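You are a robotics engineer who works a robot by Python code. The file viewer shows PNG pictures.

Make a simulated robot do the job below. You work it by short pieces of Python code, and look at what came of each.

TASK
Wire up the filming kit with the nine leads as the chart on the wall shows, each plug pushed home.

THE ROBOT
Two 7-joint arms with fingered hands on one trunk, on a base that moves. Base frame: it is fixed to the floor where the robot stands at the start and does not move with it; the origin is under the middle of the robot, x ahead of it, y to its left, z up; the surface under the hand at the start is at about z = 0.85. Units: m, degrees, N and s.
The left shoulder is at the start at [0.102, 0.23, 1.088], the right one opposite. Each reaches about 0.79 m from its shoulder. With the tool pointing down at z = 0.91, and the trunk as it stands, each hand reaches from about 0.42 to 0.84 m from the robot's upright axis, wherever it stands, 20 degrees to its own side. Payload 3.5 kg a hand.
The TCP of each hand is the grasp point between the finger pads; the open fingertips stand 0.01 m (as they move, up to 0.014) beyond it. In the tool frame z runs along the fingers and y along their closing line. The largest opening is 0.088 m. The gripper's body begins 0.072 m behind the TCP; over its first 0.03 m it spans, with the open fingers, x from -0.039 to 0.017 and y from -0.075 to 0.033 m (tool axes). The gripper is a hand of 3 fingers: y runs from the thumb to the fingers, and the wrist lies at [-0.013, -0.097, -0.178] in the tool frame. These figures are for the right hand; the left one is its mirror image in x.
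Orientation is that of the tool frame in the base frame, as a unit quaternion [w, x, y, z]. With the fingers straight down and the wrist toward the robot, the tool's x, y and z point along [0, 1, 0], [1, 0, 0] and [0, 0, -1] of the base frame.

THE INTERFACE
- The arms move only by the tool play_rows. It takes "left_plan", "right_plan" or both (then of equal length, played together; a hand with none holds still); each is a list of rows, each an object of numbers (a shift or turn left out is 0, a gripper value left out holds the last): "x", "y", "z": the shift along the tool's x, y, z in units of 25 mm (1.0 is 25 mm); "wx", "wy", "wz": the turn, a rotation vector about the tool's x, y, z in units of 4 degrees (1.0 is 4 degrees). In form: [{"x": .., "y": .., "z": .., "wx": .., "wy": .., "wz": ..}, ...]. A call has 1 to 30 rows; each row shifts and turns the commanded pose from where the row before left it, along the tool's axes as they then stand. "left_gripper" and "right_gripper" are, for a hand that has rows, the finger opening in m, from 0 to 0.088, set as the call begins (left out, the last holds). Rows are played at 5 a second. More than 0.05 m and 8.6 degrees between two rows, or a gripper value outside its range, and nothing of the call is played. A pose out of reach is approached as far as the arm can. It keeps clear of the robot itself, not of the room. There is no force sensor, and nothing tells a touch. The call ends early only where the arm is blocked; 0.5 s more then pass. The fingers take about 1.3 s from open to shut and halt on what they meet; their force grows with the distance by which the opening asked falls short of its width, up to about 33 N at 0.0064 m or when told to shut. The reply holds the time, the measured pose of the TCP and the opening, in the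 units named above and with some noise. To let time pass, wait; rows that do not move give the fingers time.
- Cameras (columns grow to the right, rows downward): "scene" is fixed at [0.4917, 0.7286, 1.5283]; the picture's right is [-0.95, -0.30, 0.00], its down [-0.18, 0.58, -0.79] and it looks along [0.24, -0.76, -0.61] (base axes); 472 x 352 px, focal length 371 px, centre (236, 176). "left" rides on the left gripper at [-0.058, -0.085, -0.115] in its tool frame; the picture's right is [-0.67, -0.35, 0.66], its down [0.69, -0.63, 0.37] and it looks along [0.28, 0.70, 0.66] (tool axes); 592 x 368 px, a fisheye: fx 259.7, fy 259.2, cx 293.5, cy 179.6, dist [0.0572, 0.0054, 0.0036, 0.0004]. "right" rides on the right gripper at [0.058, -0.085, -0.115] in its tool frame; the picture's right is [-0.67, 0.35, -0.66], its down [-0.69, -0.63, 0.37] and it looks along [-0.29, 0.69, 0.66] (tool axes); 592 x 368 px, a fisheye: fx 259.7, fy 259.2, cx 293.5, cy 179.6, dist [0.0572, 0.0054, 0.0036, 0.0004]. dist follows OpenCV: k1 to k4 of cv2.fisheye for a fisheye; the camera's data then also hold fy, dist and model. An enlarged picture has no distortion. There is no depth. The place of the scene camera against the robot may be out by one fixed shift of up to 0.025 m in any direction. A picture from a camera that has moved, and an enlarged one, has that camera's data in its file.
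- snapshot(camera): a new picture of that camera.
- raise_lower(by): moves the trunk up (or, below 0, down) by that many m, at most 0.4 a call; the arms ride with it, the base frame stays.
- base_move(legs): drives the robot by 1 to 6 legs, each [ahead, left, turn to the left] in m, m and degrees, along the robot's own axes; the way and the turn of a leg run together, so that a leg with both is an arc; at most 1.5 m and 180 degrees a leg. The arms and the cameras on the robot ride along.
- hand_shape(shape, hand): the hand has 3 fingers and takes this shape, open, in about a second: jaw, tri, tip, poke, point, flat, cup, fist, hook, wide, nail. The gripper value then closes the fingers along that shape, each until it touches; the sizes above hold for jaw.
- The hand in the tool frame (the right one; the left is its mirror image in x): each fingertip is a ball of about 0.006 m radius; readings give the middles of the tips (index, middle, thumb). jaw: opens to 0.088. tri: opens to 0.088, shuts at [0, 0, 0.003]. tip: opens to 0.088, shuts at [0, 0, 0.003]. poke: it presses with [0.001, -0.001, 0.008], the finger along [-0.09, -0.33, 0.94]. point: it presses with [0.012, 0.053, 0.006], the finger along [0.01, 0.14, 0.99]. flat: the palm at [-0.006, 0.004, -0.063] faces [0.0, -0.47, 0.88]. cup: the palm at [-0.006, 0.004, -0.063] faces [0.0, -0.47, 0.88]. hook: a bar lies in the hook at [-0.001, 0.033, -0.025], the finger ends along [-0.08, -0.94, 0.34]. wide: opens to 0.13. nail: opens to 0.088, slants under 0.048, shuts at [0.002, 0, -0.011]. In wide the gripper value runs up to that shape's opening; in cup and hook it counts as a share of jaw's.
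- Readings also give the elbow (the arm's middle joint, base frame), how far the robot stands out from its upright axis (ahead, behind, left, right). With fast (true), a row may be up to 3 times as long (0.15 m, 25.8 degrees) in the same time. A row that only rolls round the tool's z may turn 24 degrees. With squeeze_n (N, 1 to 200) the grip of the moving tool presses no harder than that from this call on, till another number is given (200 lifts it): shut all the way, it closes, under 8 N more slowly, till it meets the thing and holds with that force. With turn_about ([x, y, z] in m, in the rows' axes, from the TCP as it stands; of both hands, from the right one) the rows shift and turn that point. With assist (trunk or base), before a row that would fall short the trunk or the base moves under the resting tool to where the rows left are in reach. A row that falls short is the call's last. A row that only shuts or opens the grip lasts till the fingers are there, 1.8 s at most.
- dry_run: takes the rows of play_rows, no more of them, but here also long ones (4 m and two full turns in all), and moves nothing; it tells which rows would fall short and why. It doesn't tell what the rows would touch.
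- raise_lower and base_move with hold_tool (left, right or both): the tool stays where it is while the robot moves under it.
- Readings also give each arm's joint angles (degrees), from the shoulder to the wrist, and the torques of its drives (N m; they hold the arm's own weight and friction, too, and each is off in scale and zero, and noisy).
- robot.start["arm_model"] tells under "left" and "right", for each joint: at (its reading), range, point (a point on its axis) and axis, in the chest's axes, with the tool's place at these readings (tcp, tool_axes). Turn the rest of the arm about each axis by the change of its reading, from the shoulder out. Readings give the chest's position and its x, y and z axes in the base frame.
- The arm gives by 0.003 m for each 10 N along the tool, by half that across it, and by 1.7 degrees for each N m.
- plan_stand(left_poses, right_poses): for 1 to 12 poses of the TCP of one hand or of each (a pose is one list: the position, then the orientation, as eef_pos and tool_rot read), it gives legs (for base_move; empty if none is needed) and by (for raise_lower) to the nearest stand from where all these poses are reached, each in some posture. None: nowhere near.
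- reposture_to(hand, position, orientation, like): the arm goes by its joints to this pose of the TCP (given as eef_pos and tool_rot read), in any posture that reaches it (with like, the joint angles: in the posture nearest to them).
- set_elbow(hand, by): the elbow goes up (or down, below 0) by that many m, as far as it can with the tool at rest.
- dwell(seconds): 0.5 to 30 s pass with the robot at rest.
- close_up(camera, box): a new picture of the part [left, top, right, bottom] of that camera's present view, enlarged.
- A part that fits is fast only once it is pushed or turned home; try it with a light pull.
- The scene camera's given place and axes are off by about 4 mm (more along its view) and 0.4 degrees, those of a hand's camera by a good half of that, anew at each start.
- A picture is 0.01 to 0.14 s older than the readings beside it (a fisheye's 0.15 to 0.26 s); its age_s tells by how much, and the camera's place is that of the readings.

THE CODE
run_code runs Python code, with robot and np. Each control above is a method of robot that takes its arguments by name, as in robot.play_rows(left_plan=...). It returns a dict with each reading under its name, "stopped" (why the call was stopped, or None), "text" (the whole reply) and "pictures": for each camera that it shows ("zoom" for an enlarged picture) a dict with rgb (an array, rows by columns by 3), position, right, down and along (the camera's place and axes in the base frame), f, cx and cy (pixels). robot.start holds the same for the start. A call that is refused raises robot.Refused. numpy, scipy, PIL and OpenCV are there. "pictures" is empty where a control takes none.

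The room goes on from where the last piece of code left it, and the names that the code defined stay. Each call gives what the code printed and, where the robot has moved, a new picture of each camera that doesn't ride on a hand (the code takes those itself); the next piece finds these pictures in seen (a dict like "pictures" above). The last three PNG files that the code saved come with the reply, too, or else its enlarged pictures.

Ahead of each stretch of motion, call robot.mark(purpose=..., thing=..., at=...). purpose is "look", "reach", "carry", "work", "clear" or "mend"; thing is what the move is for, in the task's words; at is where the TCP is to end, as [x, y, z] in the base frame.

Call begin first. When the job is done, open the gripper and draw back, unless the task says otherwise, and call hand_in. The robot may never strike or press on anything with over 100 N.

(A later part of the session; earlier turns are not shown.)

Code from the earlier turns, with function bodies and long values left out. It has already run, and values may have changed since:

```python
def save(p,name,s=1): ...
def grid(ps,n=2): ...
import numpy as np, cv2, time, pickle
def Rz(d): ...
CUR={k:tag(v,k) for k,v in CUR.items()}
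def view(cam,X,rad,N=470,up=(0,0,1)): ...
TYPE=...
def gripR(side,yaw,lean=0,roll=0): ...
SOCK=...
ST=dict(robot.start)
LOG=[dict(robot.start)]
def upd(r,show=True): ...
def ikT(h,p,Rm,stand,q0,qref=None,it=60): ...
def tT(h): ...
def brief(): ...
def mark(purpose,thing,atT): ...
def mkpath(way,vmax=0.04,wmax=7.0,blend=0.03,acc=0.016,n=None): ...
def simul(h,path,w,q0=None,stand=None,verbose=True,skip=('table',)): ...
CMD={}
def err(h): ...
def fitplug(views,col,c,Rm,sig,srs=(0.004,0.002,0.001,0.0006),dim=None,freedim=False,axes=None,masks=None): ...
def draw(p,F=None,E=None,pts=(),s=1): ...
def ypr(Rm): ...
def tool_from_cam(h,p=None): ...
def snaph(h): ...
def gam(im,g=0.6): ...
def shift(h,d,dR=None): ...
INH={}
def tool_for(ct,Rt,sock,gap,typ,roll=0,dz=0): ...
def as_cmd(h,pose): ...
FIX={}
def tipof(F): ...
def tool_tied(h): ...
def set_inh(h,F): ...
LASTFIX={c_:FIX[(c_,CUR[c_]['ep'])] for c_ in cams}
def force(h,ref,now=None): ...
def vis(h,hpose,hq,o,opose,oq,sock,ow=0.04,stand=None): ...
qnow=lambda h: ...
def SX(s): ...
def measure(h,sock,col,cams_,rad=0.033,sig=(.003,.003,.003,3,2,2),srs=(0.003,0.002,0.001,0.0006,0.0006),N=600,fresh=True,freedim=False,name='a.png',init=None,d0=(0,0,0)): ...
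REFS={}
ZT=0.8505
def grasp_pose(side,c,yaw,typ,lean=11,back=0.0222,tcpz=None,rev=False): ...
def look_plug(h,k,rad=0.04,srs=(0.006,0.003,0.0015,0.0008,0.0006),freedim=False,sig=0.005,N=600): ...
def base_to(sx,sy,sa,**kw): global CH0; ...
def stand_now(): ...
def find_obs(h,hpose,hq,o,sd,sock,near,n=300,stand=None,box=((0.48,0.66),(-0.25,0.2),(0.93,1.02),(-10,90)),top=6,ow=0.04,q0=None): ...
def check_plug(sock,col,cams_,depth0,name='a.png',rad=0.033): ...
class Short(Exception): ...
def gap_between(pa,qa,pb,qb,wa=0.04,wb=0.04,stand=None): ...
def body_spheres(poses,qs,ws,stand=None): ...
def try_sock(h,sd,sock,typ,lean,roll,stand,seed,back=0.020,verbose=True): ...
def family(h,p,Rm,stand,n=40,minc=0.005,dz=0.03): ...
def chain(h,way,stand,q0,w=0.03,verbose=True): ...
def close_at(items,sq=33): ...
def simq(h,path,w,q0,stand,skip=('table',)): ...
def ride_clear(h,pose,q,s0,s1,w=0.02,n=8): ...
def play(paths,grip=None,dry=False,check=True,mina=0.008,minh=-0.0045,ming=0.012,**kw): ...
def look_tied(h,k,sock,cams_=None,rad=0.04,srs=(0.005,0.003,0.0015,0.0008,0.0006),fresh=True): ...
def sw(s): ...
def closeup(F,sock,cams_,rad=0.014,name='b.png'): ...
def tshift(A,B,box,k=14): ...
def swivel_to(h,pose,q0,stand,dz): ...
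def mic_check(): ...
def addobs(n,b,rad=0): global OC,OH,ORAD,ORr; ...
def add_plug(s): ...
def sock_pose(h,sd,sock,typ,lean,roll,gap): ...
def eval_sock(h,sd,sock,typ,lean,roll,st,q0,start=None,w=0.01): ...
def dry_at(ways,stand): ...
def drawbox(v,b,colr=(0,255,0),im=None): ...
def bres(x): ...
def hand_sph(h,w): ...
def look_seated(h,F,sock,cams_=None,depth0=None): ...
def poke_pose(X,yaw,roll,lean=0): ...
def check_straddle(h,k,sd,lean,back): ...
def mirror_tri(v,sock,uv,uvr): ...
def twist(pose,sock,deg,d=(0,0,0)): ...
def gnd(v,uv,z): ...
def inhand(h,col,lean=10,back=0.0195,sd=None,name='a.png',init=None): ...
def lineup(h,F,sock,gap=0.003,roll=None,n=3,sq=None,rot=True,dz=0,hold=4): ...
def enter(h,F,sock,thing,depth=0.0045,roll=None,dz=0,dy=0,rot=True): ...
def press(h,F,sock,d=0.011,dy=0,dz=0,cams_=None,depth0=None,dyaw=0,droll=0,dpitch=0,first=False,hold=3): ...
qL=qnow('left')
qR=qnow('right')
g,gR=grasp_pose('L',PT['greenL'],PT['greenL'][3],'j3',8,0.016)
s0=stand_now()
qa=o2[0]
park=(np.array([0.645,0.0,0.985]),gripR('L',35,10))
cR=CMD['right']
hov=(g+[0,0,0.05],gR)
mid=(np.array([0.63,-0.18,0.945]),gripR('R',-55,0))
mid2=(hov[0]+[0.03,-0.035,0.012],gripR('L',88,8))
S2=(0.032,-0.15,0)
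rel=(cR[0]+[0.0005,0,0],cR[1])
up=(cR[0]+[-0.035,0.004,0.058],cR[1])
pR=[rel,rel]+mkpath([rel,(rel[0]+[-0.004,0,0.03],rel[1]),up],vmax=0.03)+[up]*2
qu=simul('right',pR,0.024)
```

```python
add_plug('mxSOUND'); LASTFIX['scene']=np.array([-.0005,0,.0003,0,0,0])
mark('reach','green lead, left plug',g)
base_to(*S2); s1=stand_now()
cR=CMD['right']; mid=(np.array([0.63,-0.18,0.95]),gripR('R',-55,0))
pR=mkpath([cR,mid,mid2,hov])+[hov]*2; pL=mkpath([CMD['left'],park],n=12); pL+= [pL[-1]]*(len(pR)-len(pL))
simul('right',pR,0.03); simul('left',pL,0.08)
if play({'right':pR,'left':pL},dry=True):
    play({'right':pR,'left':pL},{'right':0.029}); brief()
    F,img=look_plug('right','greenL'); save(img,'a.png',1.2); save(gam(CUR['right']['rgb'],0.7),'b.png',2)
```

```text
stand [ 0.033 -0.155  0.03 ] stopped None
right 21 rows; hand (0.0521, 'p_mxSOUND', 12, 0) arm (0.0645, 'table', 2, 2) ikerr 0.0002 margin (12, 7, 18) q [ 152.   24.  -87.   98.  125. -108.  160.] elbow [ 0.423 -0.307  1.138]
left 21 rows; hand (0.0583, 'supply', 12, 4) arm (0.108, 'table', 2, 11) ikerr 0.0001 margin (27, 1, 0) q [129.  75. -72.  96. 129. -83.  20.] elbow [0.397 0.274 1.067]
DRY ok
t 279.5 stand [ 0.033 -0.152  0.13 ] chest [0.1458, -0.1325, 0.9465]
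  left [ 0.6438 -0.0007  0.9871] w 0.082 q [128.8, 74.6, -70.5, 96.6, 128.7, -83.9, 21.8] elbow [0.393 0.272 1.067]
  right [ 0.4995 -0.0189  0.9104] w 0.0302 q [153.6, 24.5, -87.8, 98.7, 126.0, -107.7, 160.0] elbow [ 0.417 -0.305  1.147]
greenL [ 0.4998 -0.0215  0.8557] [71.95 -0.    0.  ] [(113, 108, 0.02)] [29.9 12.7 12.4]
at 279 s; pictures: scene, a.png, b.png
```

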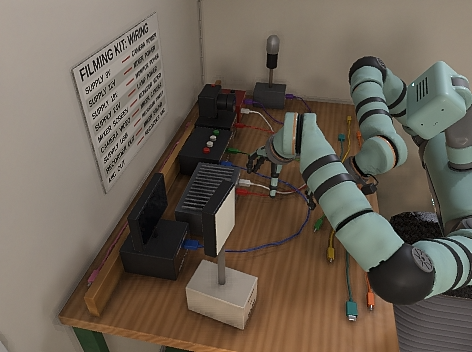

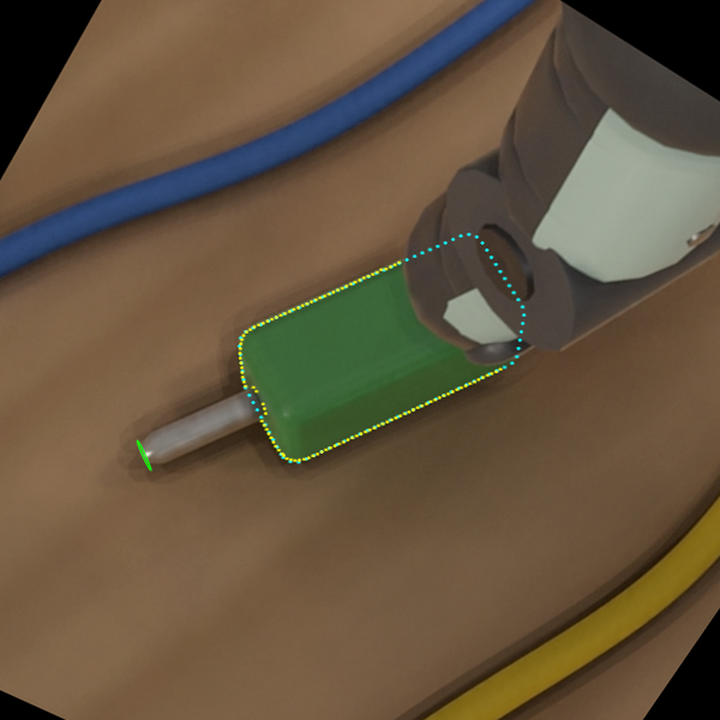

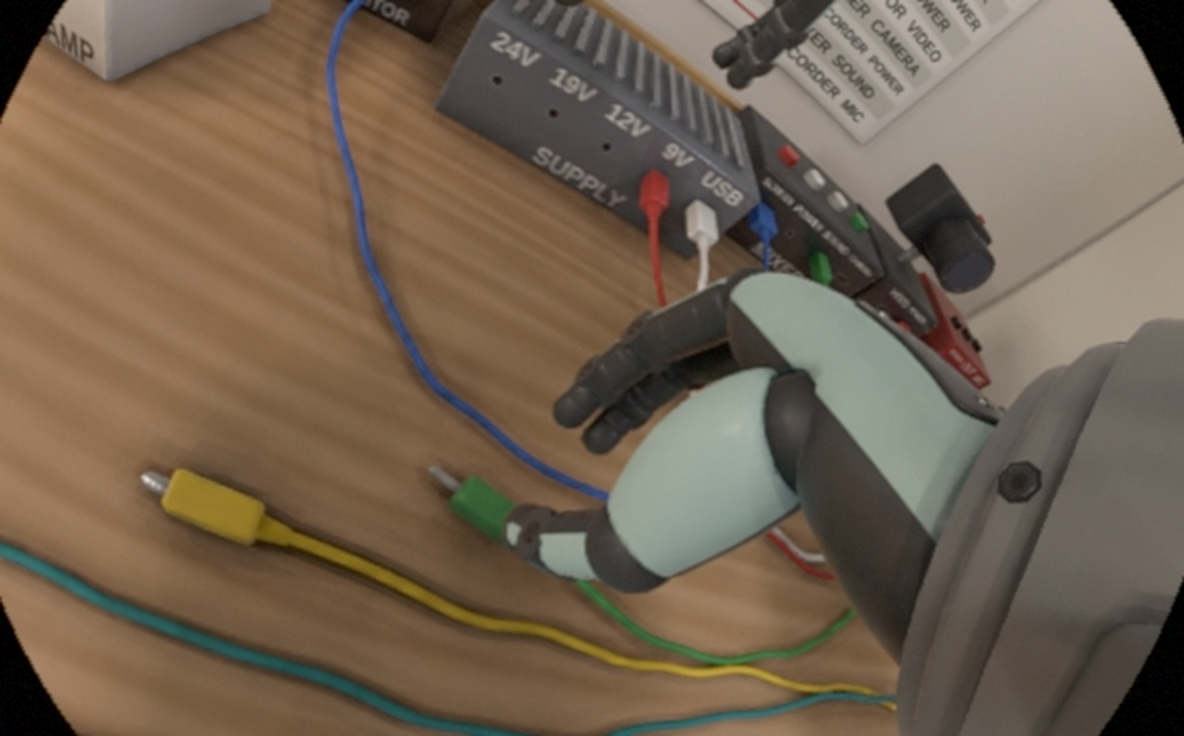

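```python
def descend(items,grip,lean=10,dy=None,dz=None,back=0.0195,dyaw=0,hold=3):
    paths={}
    for h,(F,sd) in items.items():
        g,gR=grasp_pose(sd,F['c'],ypr(F['R'])[0],TYPE[F['col']],lean if np.isscalar(lean) else lean[h],back if np.isscalar(back) else back[h]); tp,tR=tool_from_cam(h); gR=Rz(dyaw)@gR
        if dy and h in dy: g=g+gR[:,1]*dy[h]
        d=g-tp; d[2]=g[2]+(dz or {}).get(h,0)-(tp[2]+tT(h)[0][2]+CMD[h][0][2])/3; Rn=gR@tR.T@CMD[h][1]
        paths[h]=mkpath([CMD[h],(CMD[h][0]+d*[1,1,0.5],Rn),(CMD[h][0]+d,Rn)],vmax=0.02,acc=0.008,blend=0.015); paths[h]+=[paths[h][-1]]*hold; print(h,'d',d.round(4))
    if not play(paths,dry=True): raise Short()
    r=play(paths,grip); print({h:(tT(h)[0].round(4).tolist(),force(h,LOG[-2]).tolist()) for h in items})
for uv in np.array([(30,250),(150,197),(300,143),(420,68)])/1.2: print(((gnd(F['views'][0],uv,ZT+0.0012)-F['c'])@F['R']*1000).round(1))
descend({'right':(F,'L')},{'right':0.026},lean=8,dy={'right':0.002},back=0.016)
F1,img=check_straddle('right','greenL','L',8,0.016); save(img,'a.png',1.2)
```

```text
[ 29.8 -32.1  -4. ]
[ 14.3 -32.4  -4. ]
[ -5.1 -31.2  -4. ]
[-23.3 -34.5  -4. ]
right d [-0.0014 -0.0052 -0.0497]
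DRY ok
{'right': ([0.4999, -0.0241, 0.8629], [-1.4, -0.8, 1.8])}
greenL [ 0.4988 -0.0198  0.8557] [72.25 -0.    0.  ] [(141, 115, 0.13)] [29.9 12.7 12.4]
[(132, 123, 0.03)] [ 0.4976 -0.019   0.8577] nominal [ 0.8 -3.   4.7] in tool [ 1.9 -3.6  5.6] [   0.07   -7.93 -180.  ] [ 0.5002 -0.0226  0.863 ]
tips in plug frame [[2.8, -22.5, 2.7], [-11.1, -22.5, 0.8], [-2.3, 15.4, 2.8]]
at 281 s; pictures: scene, a.png
```

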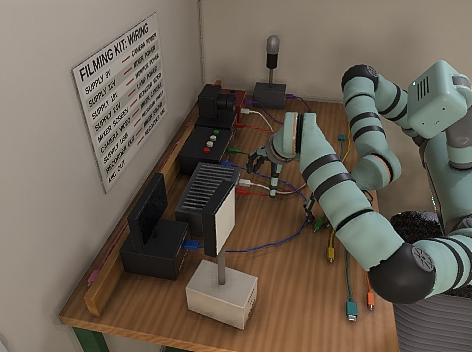

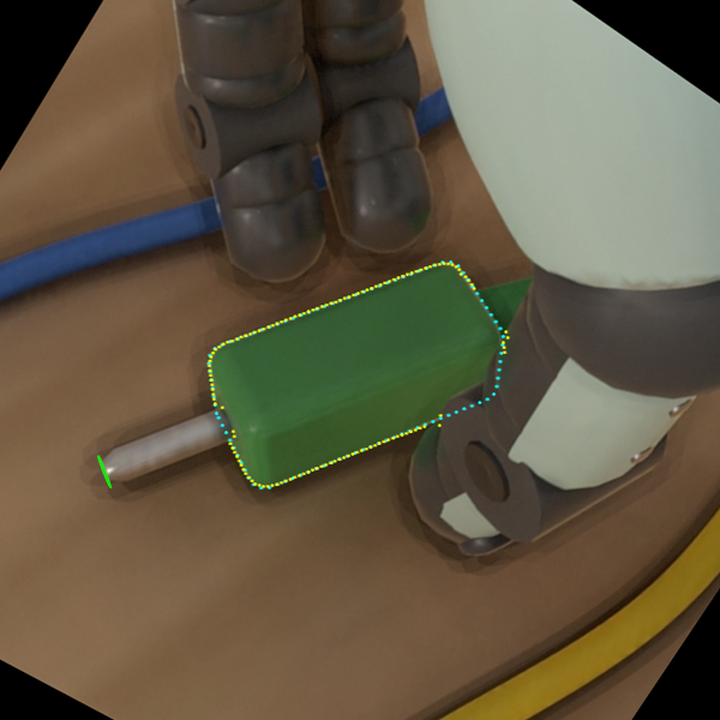

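```python
t2=shift('right',Rz(72)@[0.002,0.0005,-0.0012]); play({'right':[t2]*2},check=False)
close_at({'right':(F1,[0,0,0])},24)
G,img=inhand('right','green',8,0.016,'L'); save(img,'a.png',1.2); print(ST['right_fingertips'])
```

```text
{'right': (0.0074, [0.4994, -0.0224, 0.862])}
right [(101, 93, 0.04)] nominal [ 0.8 -3.   4.7] [  0.  -8. 180.] in tool [ 0.9 -4.2  3.5] [  -1.94   -6.73 -177.95] w 0.0074
[[0.0063, 0.0083, 0.0026], [-0.0086, 0.0088, 0.0037], [-0.0003, -0.0108, 0.0019]]
at 284 s; pictures: scene, a.png
```

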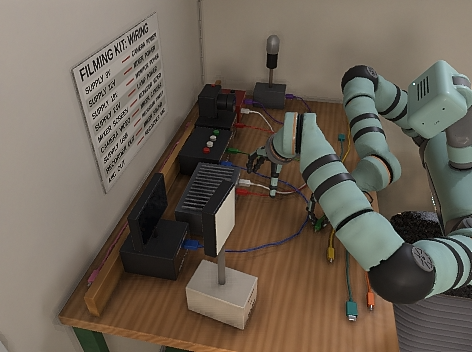

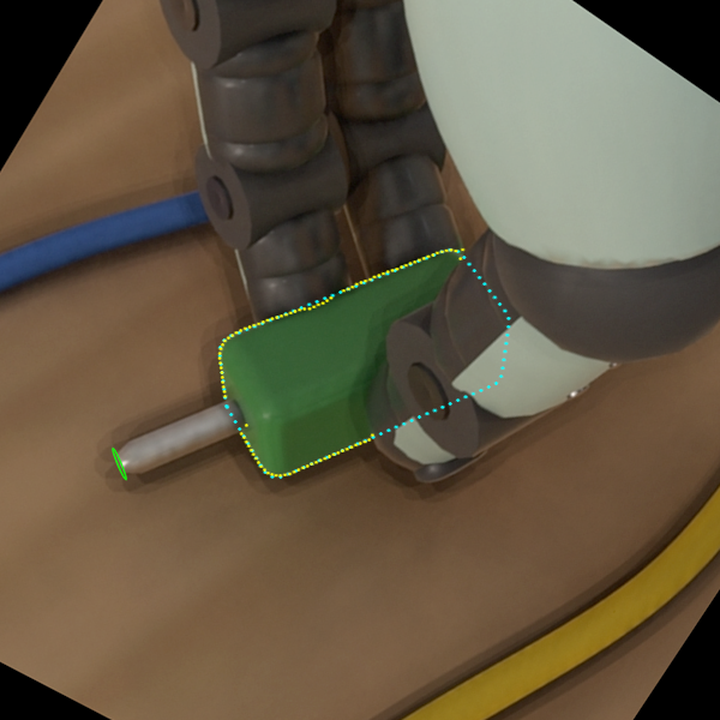

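```python
s1=stand_now(); qR=qnow('right'); qL=qnow('left')
p,Rm=tool_for(*INH['right'],'recOUT',0.007,'j3',3); pre=as_cmd('right',(p-Rm@[0,.003,0]+[0,0,0.0015],Rm)); cR=CMD['right']
way=[cR,(cR[0]+[0.004,-0.012,0.05],cR[1]),(np.array([0.55,-0.25,0.945]),gripR('L',62,8)),(np.array([0.65,-0.50,0.955]),gripR('L',18,8)),(pre[0]+[-0.03,0,0.025],pre[1]),pre]
pR=mkpath(way,vmax=0.04); qa=simul('right',pR,0.01)
out=find_obs('right',pre,qa,'left','L','recOUT',np.array([.65,-.36,.96]),n=1200,stand=s1,box=((0.55,0.72),(-0.42,-0.25),(0.935,1.0),(0,60)),q0=qL,ow=0.08,top=10)
```

```text
right 20 rows; hand (0.0037, 'p_recMIC', 1, 19) arm (0.0581, 'camL2', 15, 19) ikerr 0.0001 margin (8, 7, 0) q [ 130.   61. -104.   51.  119. -117.  146.] elbow [ 0.445 -0.511  1.052]
0.0057 [ 0.663 -0.329  0.949] 27 {'scene': [0.0119, 0.0184], 'other': [0.0079, 0.0044], 'px': [263.0, 104.0], 'dist': np.float64(0.4), 'graze': 37, 'elev': 25}
0.0057 [ 0.67  -0.333  0.938] 17 {'scene': [0.0119, 0.0184], 'other': [0.0047, 0.0064], 'px': [245.0, 127.0], 'dist': np.float64(0.39), 'graze': 35, 'elev': 23}
0.0057 [ 0.682 -0.336  0.971] 24 {'scene': [0.0119, 0.0184], 'other': [0.0084, 0.0046], 'px': [277.0, 115.0], 'dist': np.float64(0.39), 'graze': 34, 'elev': 28}
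0.0056 [ 0.669 -0.323  0.979] 24 {'scene': [0.0119, 0.0184], 'other': [0.0084, 0.0045], 'px': [275.0, 116.0], 'dist': np.float64(0.41), 'graze': 34, 'elev': 28}
0.0056 [ 0.682 -0.355  0.937] 27 {'scene': [0.0119, 0.0184], 'other': [0.0074, 0.0039], 'px': [263.0, 107.0], 'dist': np.float64(0.36), 'graze': 38, 'elev': 25}
0.0056 [ 0.682 -0.327  0.938] 16 {'scene': [0.0119, 0.0184], 'other': [0.0076, 0.0079], 'px': [248.0, 122.0], 'dist': np.float64(0.39), 'graze': 33, 'elev': 23}
0.0056 [ 0.673 -0.314  0.961] 25 {'scene': [0.0119, 0.0184], 'other': [0.0098, 0.0057], 'px': [270.0, 102.0], 'dist': np.float64(0.41), 'graze': 34, 'elev': 26}
0.0056 [ 0.667 -0.315  0.983] 26 {'scene': [0.0119, 0.0184], 'other': [0.0083, 0.0045], 'px': [280.0, 108.0], 'dist': np.float64(0.42), 'graze': 34, 'elev': 28}
0.0056 [ 0.676 -0.316  0.944] 27 {'scene': [0.0119, 0.0184], 'other': [0.0101, 0.0063], 'px': [264.0, 93.0], 'dist': np.float64(0.4), 'graze': 35, 'elev': 24}
0.0055 [ 0.682 -0.328  0.992] 18 {'scene': [0.0119, 0.0184], 'other': [0.0091, 0.0058], 'px': [279.0, 131.0], 'dist': np.float64(0.41), 'graze': 31, 'elev': 30}
at 284 s; pictures: none, as the robot has not moved
```

```python
obsL=(np.array([0.672,-0.335,0.95]),gripR('L',24,10))
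pL=[CMD['left']]*4+mkpath([CMD['left'],(np.array([0.66,-0.17,0.985]),gripR('L',30,10)),obsL],n=len(pR)-4)
pR2=pR+[pre]*3; ql=simul('left',pL,0.08)
qr=qR.copy(); ql=qL.copy(); gs=[]
for i in range(len(pR)):
    qr,e=ikT('right',*pR[i],s1,qr); ql,e2=ikT('left',*pL[i],s1,ql); gs.append(float(gap_between(pL[i],ql,pR[i],qr,0.08,0.01,s1)))
print(gs,vis('right',pre,qa,'left',obsL,ql,'recOUT',0.08))
if play({'right':pR2,'left':pL},dry=True):
    mark('carry','green lead, left plug',pre[0]); play({'right':pR2,'left':pL}); brief()
    LASTFIX['right']=np.array([0,-.003,-.0015,0,0,0.])
    F=measure('right','recOUT','green',['right','left','scene'])
```

```text
left 20 rows; hand (0.0624, 'supply', 12, 8) arm (0.0954, 'table', 2, 19) ikerr 0.0 margin (33, 1, 19) q [137.  13. -72.  41. 120. -78.  13.] elbow [ 0.455 -0.028  1.052]
[0.119, 0.112, 0.116, 0.124, 0.132, 0.14, 0.143, 0.149, 0.153, 0.156, 0.154, 0.149, 0.142, 0.138, 0.133, 0.116, 0.1, 0.088, 0.073, 0.067] {'scene': [0.0119, 0.0184], 'other': [0.0087, 0.0049], 'px': [262.0, 113.0], 'dist': np.float64(0.39), 'graze': 36, 'elev': 25}
DRY ok
t 289.3 stand [ 0.034 -0.154  0.13 ] chest [0.1475, -0.1347, 0.947]
  left [ 0.6714 -0.3367  0.9509] w 0.082 q [136.0, 14.7, -71.7, 44.9, 118.8, -78.0, 15.6] elbow [ 0.453 -0.02   1.057]
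  right [ 0.7591 -0.5574  0.8936] w 0.007 q [129.6, 61.5, -102.5, 53.2, 118.8, -118.1, 147.5] elbow [ 0.441 -0.519  1.055]
  NOT TIED right
  tie left [] 32 patches [ 3.  -1.2 -0.3] [ 0.09 -0.05  0.07] rms 0.3
  tie scene [] 1 patches [-0.4 -0.3  0.4] [-0.02  0.   -0.01] rms 0.01
  sigma tip mm [0.3  0.44 0.29] deg [0.7 0.3 0.5] fix {'left': [3.0, -1.2, -0.3], 'right': [3.0, -3.8, 0.7], 'scene': [-0.7, 1.1, 1.1]}
tip-socket mm [-4.99 -4.    0.51] ypr [-1.79  0.63  4.41] [(102, 77, 0.09), (93, 87, 0.05), (108, 98, 0.08)] D [29.9 12.7 12.4] in tool [ 0.1 -3.   5. ] [  -0.06   -7.69 -177.06]
at 289 s; pictures: scene, a.png
```

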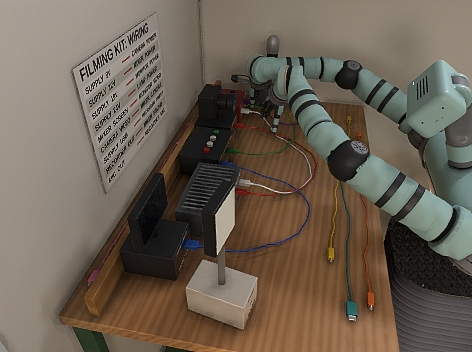

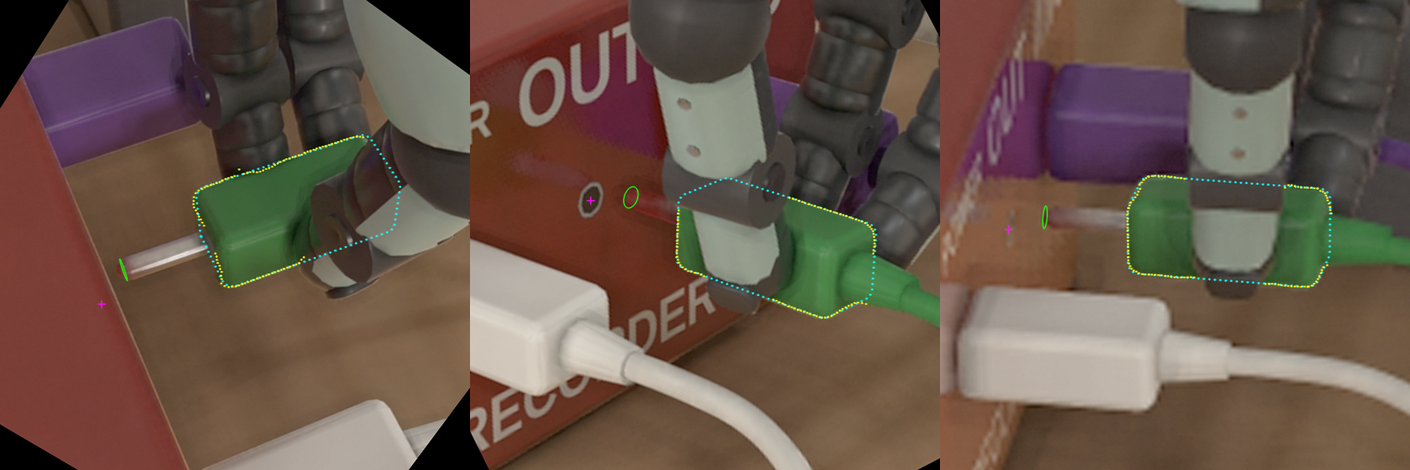

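```python
LASTFIX['right']=FIX[('right',CUR['right']['ep'])].copy()*2*np.array([1,1,1,0,0,0])
lineup('right',F,'recOUT',0.003,n=2)
F=measure('right','recOUT','green',['right','left','scene']); closeup(F,'recOUT',['right','left','scene'])
```

```text
w 0.007
  NOT TIED right
  tie left [] 29 patches [ 3.3 -1.  -0.5] [ 0.05 -0.02  0.07] rms 0.27
  NOT TIED scene
  sigma tip mm [0.61 0.75 0.42] deg [0.7 0.4 0.7] fix {'left': [3.3, -1.1, -0.6], 'right': [4.4, -2.7, 0.8], 'scene': [-1.6, 1.4, 2.0]}
tip-socket mm [-2.95  1.17 -0.98] ypr [-0.95  0.82  5.01] [(97, 83, 0.13), (94, 89, 0.04), (107, 97, 0.11)] D [29.9 12.7 12.4] in tool [-0.5 -3.5  4.2] [   1.04   -8.23 -176.28]
at 291 s; pictures: scene, a.png, b.png
```

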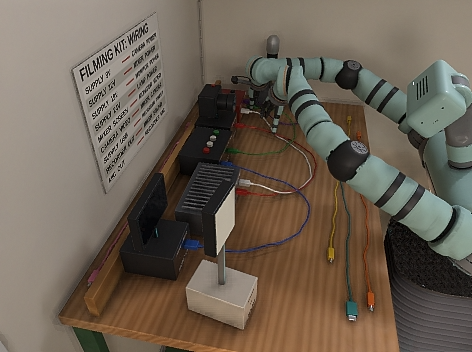

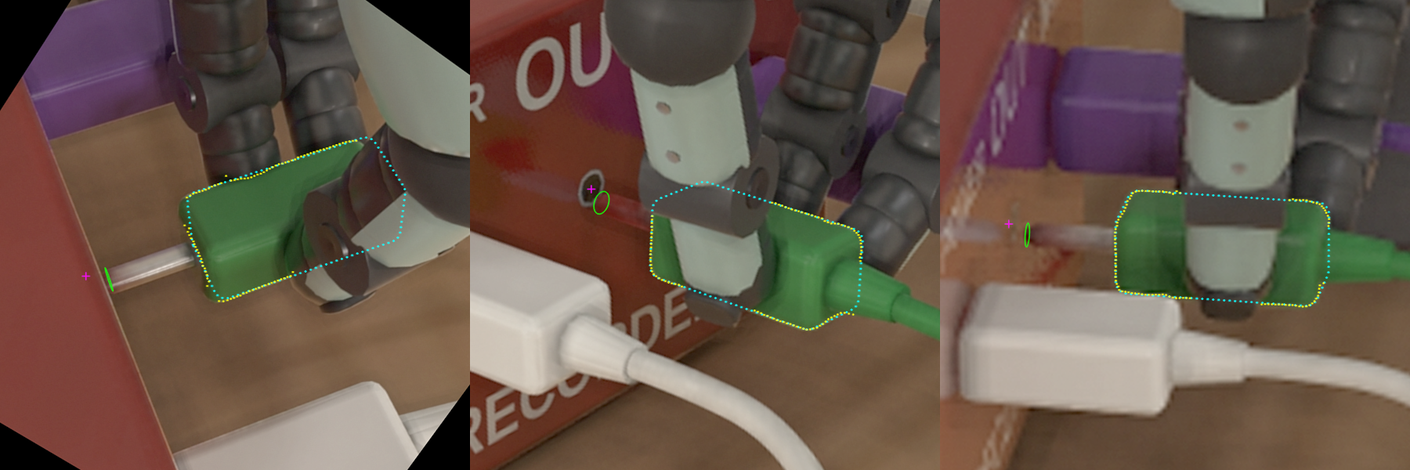

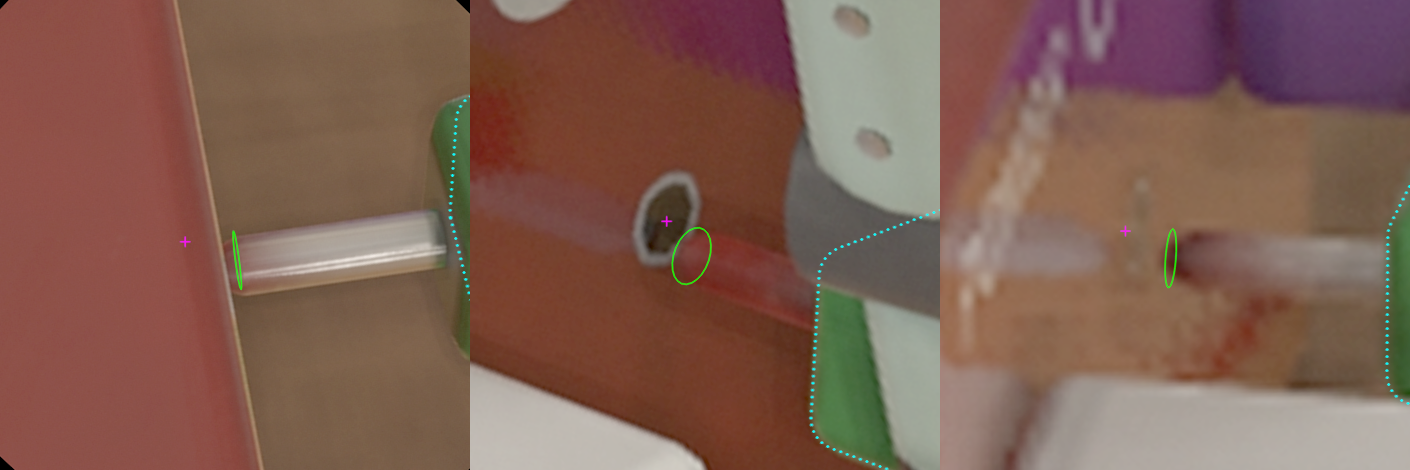

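```python
v=view('left',SX('recOUT'),0.009,N=700); im=v['rgb'].astype(float); lo,hi=np.percentile(im,[1,97],axis=(0,1)); im=np.clip((im-lo)/(hi-lo),0,1)**0.7*255
vL=v; save(im.astype(np.uint8),'a.png',1.3)
v=view('right',SX('recOUT')-[0.015,0,0],0.065,N=800); vR=v; ims=v['rgb']
for s,col in (('recPOWER','white'),('recMIC','purple')):
    Rs=Rz(SOCK[s][2]); c=SX(s)-Rs[:,0]*0.0151; H=fitplug([v],col,c,Rs,[.003,.003,1e-5,8 if col=='purple' else 1,1,1.5],srs=(0.003,0.0015,0.0008,0.0006)); print(col,((H['c']-c)*1000).round(2),ypr(H['R']),H['info'])
    ims=draw(dict(v,rgb=ims),H,H['E'][0])
H=fitplug([v],'green',F['c'],F['R'],[.003,.003,1e-5,3,1,3],srs=(0.002,0.001,0.0006)); print((tipof(H)-SX('recOUT'))*1000,ypr(H['R'])); save(gam(draw(dict(v,rgb=ims),H),0.7),'b.png',1.2)
```

```text
white [-1.87  1.87  0.  ] [ 0.26 -0.14  1.46] [(127, 77, 0.06)]
purple [-2.39 -0.08 -0.  ] [0.74 0.45 0.47] [(86, 73, 0.07)]
[-3.1268  1.3766 -1.0904] [-0.01  1.02  3.35]
at 291 s; pictures: a.png, b.png
```

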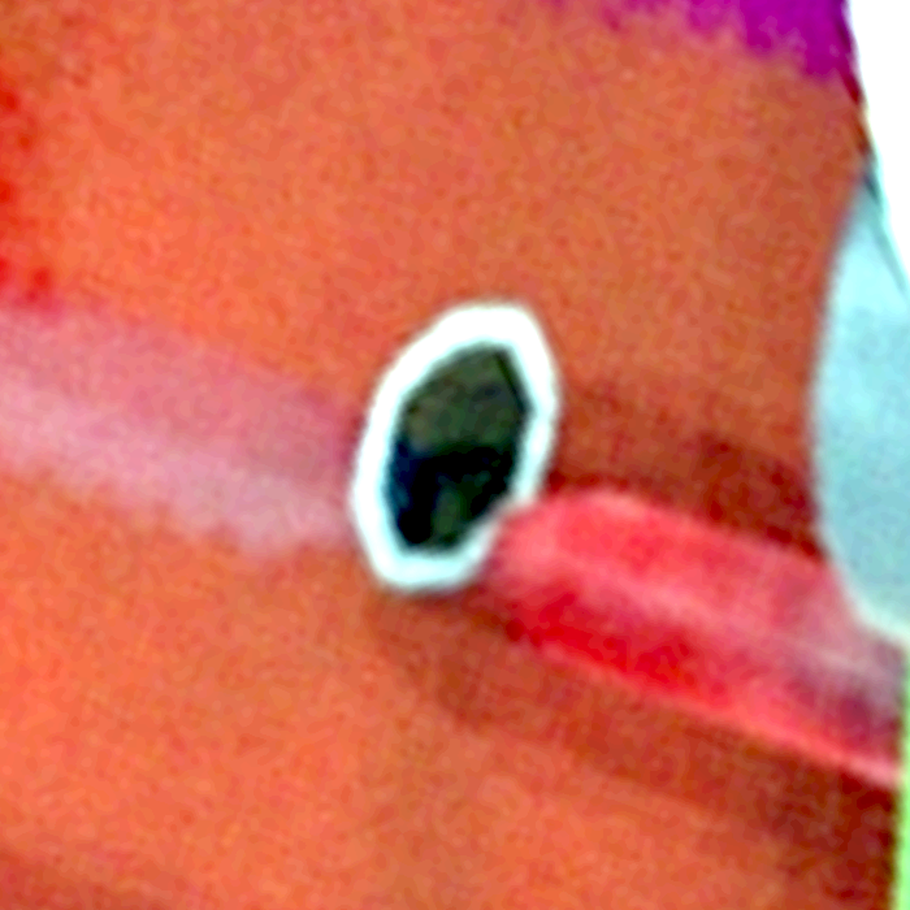

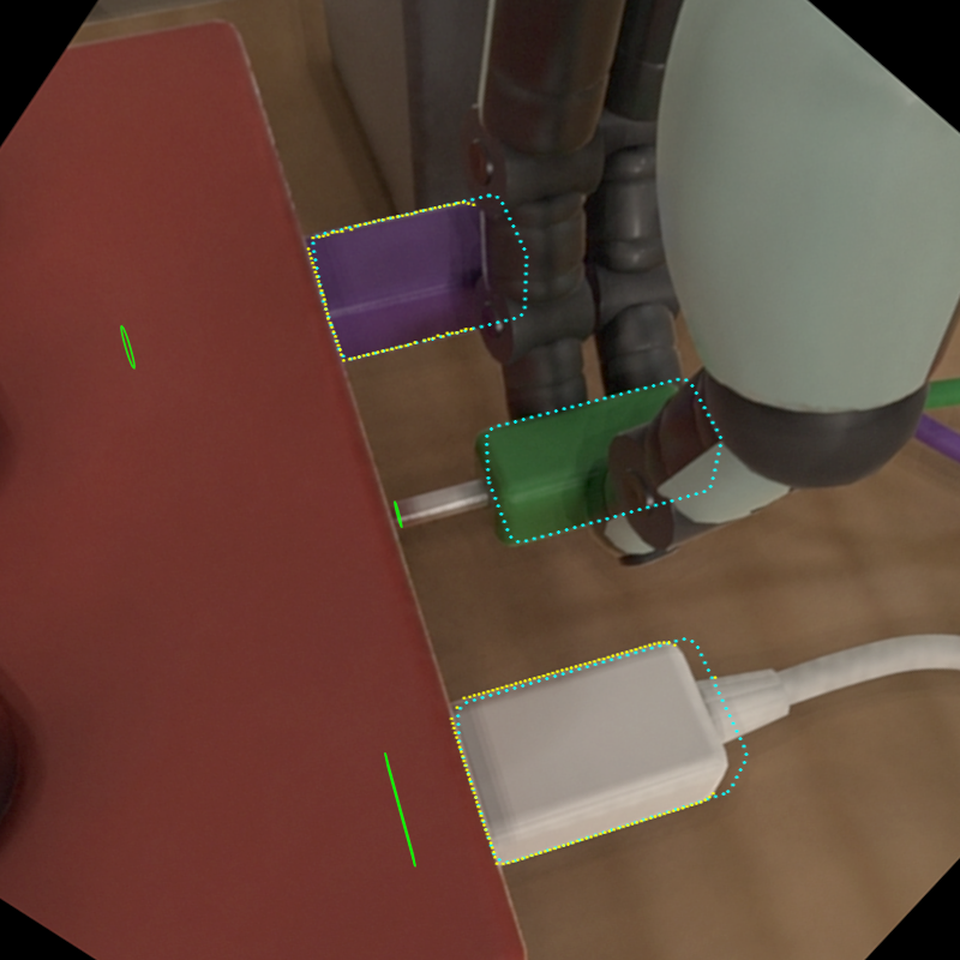

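```python
set_inh('right',F); REFS['right']=LOG[-1]
t=shift('right',[0.0014,-0.00065,0.0014]); mark('work','green lead, left plug',t[0]+[0.015,0,0]); play({'right':[t]*4},check=False)
F=measure('right','recOUT','green',['right','left','scene'])
def contrast(v,p=(1,97),g=0.7):
    im=v['rgb'].astype(float); lo,hi=np.percentile(im,p,axis=(0,1)); return (np.clip((im-lo)/(hi-lo),0,1)**g*255).astype(np.uint8)
save(np.hstack([contrast(view(c_,SX('recOUT'),0.009,N=700)) for c_ in ('left','scene')]),'b.png',1)
```

```text
NOT TIED right
  tie left [] 32 patches [ 2.9 -0.9 -0.3] [ 0.08 -0.01  0.08] rms 0.27
  NOT TIED scene
  sigma tip mm [0.76 0.96 0.5 ] deg [0.9 0.4 0.6] fix {'left': [3.0, -1.0, -0.3], 'right': [1.2, -2.7, 0.7], 'scene': [-2.2, 1.6, 1.8]}
tip-socket mm [-3.16  0.53  0.05] ypr [ 0.61 -0.78  5.07] [(97, 76, 0.09), (76, 67, 0.08), (102, 85, 0.13)] D [29.9 12.7 12.4] in tool [-0.5 -3.   4.8] [  -0.59   -6.62 -176.07]
Traceback (most recent call last):
  File "code256", line 6, in <module>
    save(np.hstack([contrast(view(c_,SX('recOUT'),0.009,N=700)) for c_ in ('left','scene')]),'b.png',1)
                    ~~~~~~~~^^^^^^^^^^^^^^^^^^^^^^^^^^^^^^^^^^^
  File "code256", line 5, in contrast
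    im=v['rgb'].astype(float); lo,hi=np.percentile(im,p,axis=(0,1)); return (np.clip((im-lo)/(hi-lo),0,1)**g*255).astype(np.uint8)
       ~^^^^^^^
TypeError: 'NoneType' object is not subscriptable
at 292 s; pictures: scene, a.png
```

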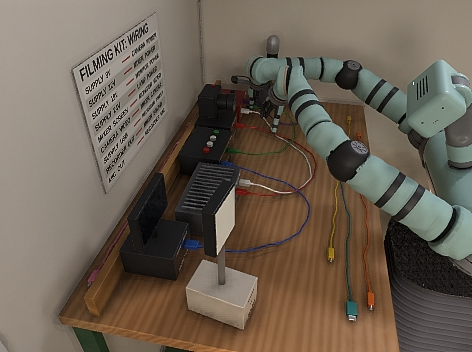

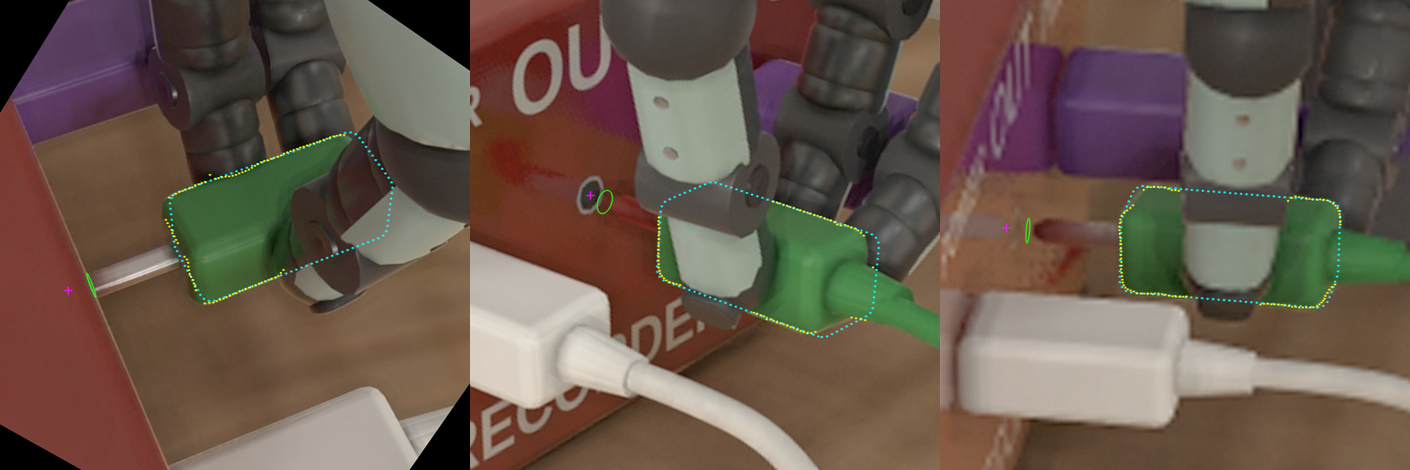

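```python
def pair(sock,cams_=('left','scene')):
    return np.hstack([contrast(view(c_,SX(sock)-[0.012,0,0],0.028,N=600),(0.5,99.5),0.6) for c_ in cams_])
A=pair('recOUT'); ft=ST['right_fingertips']
upd(robot.dwell(seconds=0.5)); F=measure('right','recOUT','green',['right','left','scene'],name='c.png')
save(np.vstack([A,pair('recOUT')]),'a.png',1); print(ft,ST['right_fingertips'],ST['right_width'],err('right'))
```

```text
NOT TIED right
  tie left [] 31 patches [ 3.1 -1.1 -0.5] [ 0.06 -0.02  0.08] rms 0.26
  NOT TIED scene
  sigma tip mm [0.67 0.8  0.41] deg [0.8 0.3 0.4] fix {'left': [3.2, -1.2, -0.5], 'right': [2.8, -3.7, 0.4], 'scene': [-0.5, 3.5, 2.8]}
tip-socket mm [-1.39 -5.8  -2.99] ypr [-8.8   3.64  3.96] [(106, 93, 0.05), (86, 80, 0.06), (107, 93, 0.12)] D [29.9 12.7 12.4] in tool [-0.  -2.5  5.4] [   9.07  -10.76 -178.41]
[[0.0046, 0.008, 0.0034], [-0.0091, 0.0079, 0.0026], [0.0003, -0.0117, 0.0024]] [[0.0028, 0.0082, 0.0027], [-0.0097, 0.0074, 0.0018], [0.0014, -0.0108, 0.0016]] 0.007 (array([-1. ,  0.7,  0.1]), array([-0.04,  0.14, -0.03]))
at 293 s; pictures: scene, c.png, a.png
```

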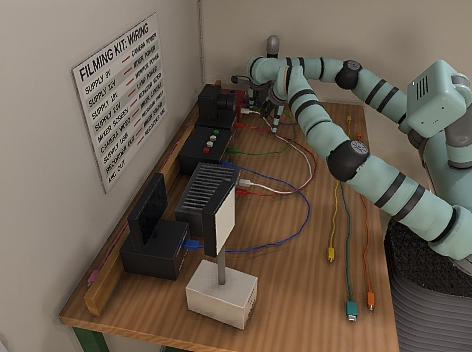

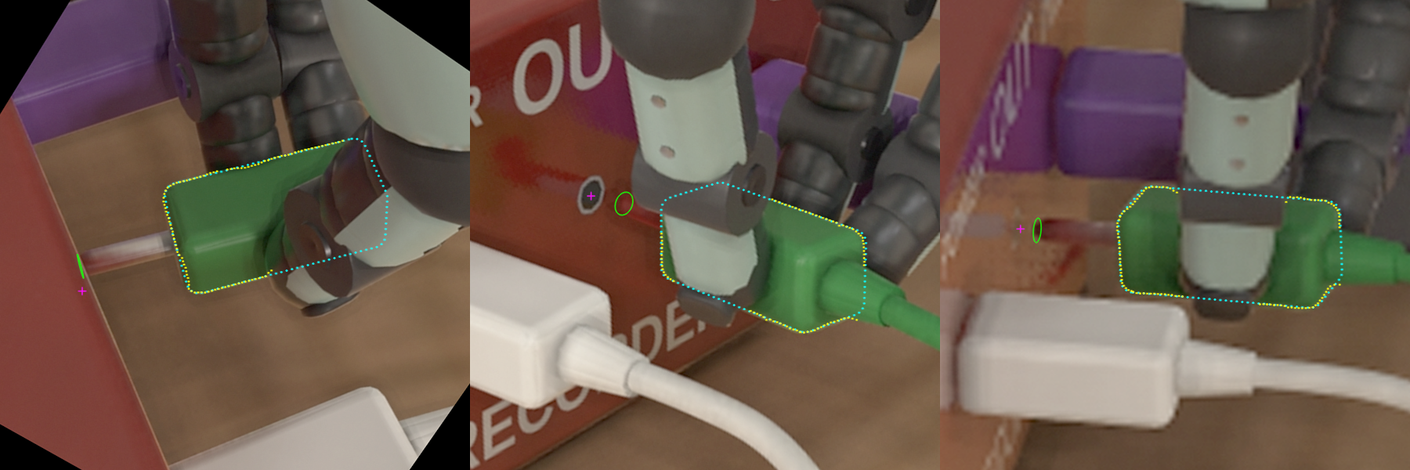

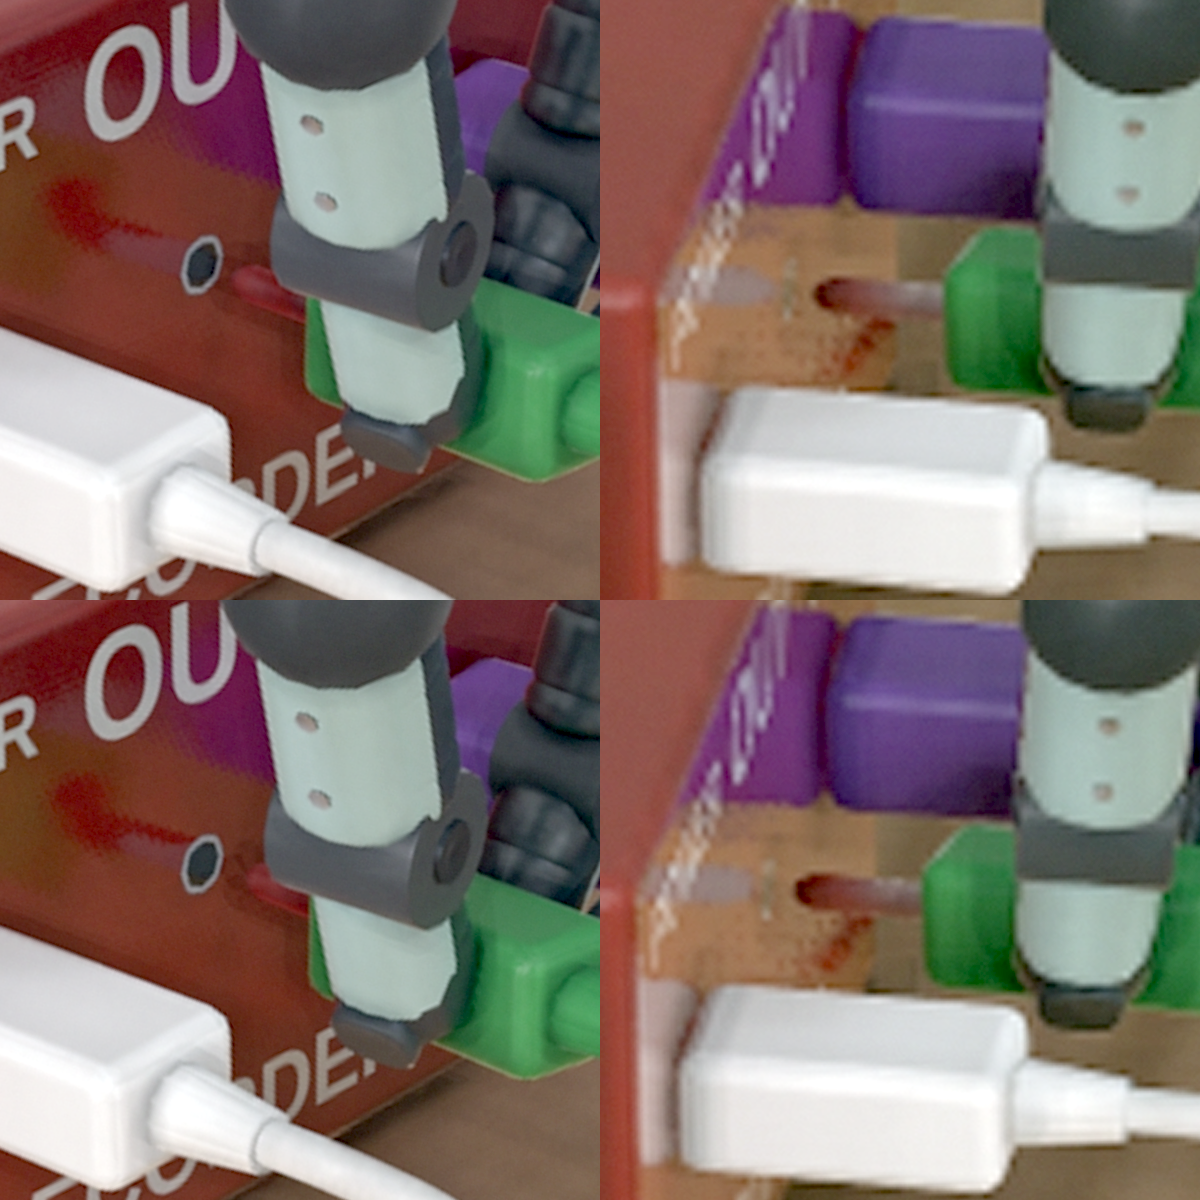

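```python
t=CMD['right']; play({'right':[t]*4},{'right':0.0},check=False,squeeze_n=15); print(ST['right_fingertips'],ST['right_width'])
LASTFIX['scene']=np.array([-.0005,0,.0003,0,0,0]); LASTFIX['right']=np.array([.005,-.006,.001,0,0,0])
set_inh('right',F)
F=measure('right','recOUT','green',['right','left','scene'],sig=(.003,.003,.003,3,4,6))
```

```text
[[0.0028, 0.0082, 0.0027], [-0.0088, 0.0072, 0.0018], [0.0002, -0.0112, 0.0021]] 0.0086
  NOT TIED right
  tie left [] 32 patches [ 2.8 -0.9 -0.2] [ 0.08 -0.01  0.09] rms 0.28
  tie scene [] 1 patches [-0.4 -0.3  0.4] [-0.02  0.   -0.01] rms 0.01
  sigma tip mm [0.42 0.61 0.37] deg [0.7 0.4 0.5] fix {'left': [3.0, -1.0, -0.3], 'right': [2.5, -0.9, 2.3], 'scene': [-0.8, 2.2, 1.8]}
tip-socket mm [-3.84  0.35 -1.23] ypr [-2.03  3.18  6.41] [(114, 83, 0.11), (74, 71, 0.06), (104, 84, 0.13)] D [29.9 12.7 12.4] in tool [-2.6 -2.4  5.4] [   2.18  -10.53 -175.09]
at 294 s; pictures: scene, a.png
```

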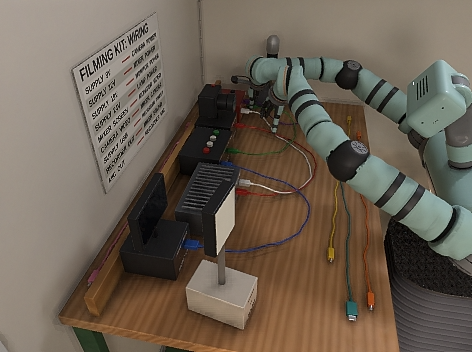

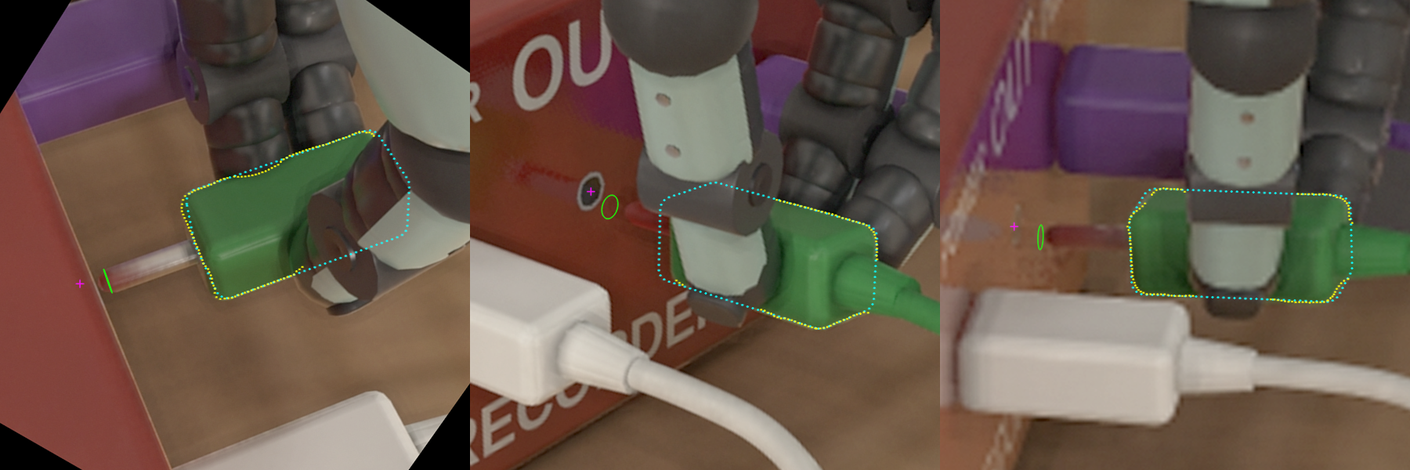

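```python
def series(h,col,n=5):
    ims=[]
    for i in range(n):
        p=snaph(h); FIX[(h,p['ep'])]=np.zeros(6); tp,tR=tool_tied(h); ct,Rt=INH[h]
        v=view(h,tp+tR@(ct+Rt[:,0]*0.005),0.032,N=400); G=fitplug([v],col,tp+tR@ct,tR@Rt,[.002,.002,.001,2,3,6],srs=(0.003,0.0015,0.0008,0.0006))
        print(p.get('age_s'),G['info'],(tR.T@(G['c']-tp)*1000).round(1),ypr(tR.T@G['R']),'tip',(tR.T@(tipof(G)-tp)*1000).round(1)); ims.append(gam(draw(v,G),0.7))
    return ims
ims=series('right','green',3); upd(robot.dwell(seconds=0.5)); print(ST['right_fingertips'],ST['right_width']); ims+=series('right','green',3); save(grid(ims,3),'a.png',1.15)
```

```text
0.207 [(88, 74, 0.07)] [-1.6 -2.3  5.2] [   6.51  -12.09 -178.03] tip [26.5  0.9 11.3]
0.207 [(88, 75, 0.06)] [-1.6 -2.3  5.2] [   6.52  -12.1  -178.05] tip [26.6  0.9 11.3]
0.207 [(88, 75, 0.07)] [-1.5 -2.2  5.3] [   6.51  -12.18 -178.06] tip [26.6  1.  11.4]
[[0.0028, 0.0082, 0.0027], [-0.0088, 0.0072, 0.0018], [0.0002, -0.0112, 0.0021]] 0.0077
0.214 [(87, 74, 0.05)] [-1.4 -2.1  5.3] [   8.27  -11.92 -178.47] tip [26.7  2.  11.3]
0.214 [(86, 72, 0.05)] [-1.4 -2.1  5.4] [   8.22  -11.84 -178.47] tip [26.7  2.  11.3]
0.214 [(87, 76, 0.05)] [-1.3 -2.1  5.3] [   8.23  -11.84 -178.41] tip [26.7  2.  11.3]
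at 294 s; pictures: scene, a.png
```

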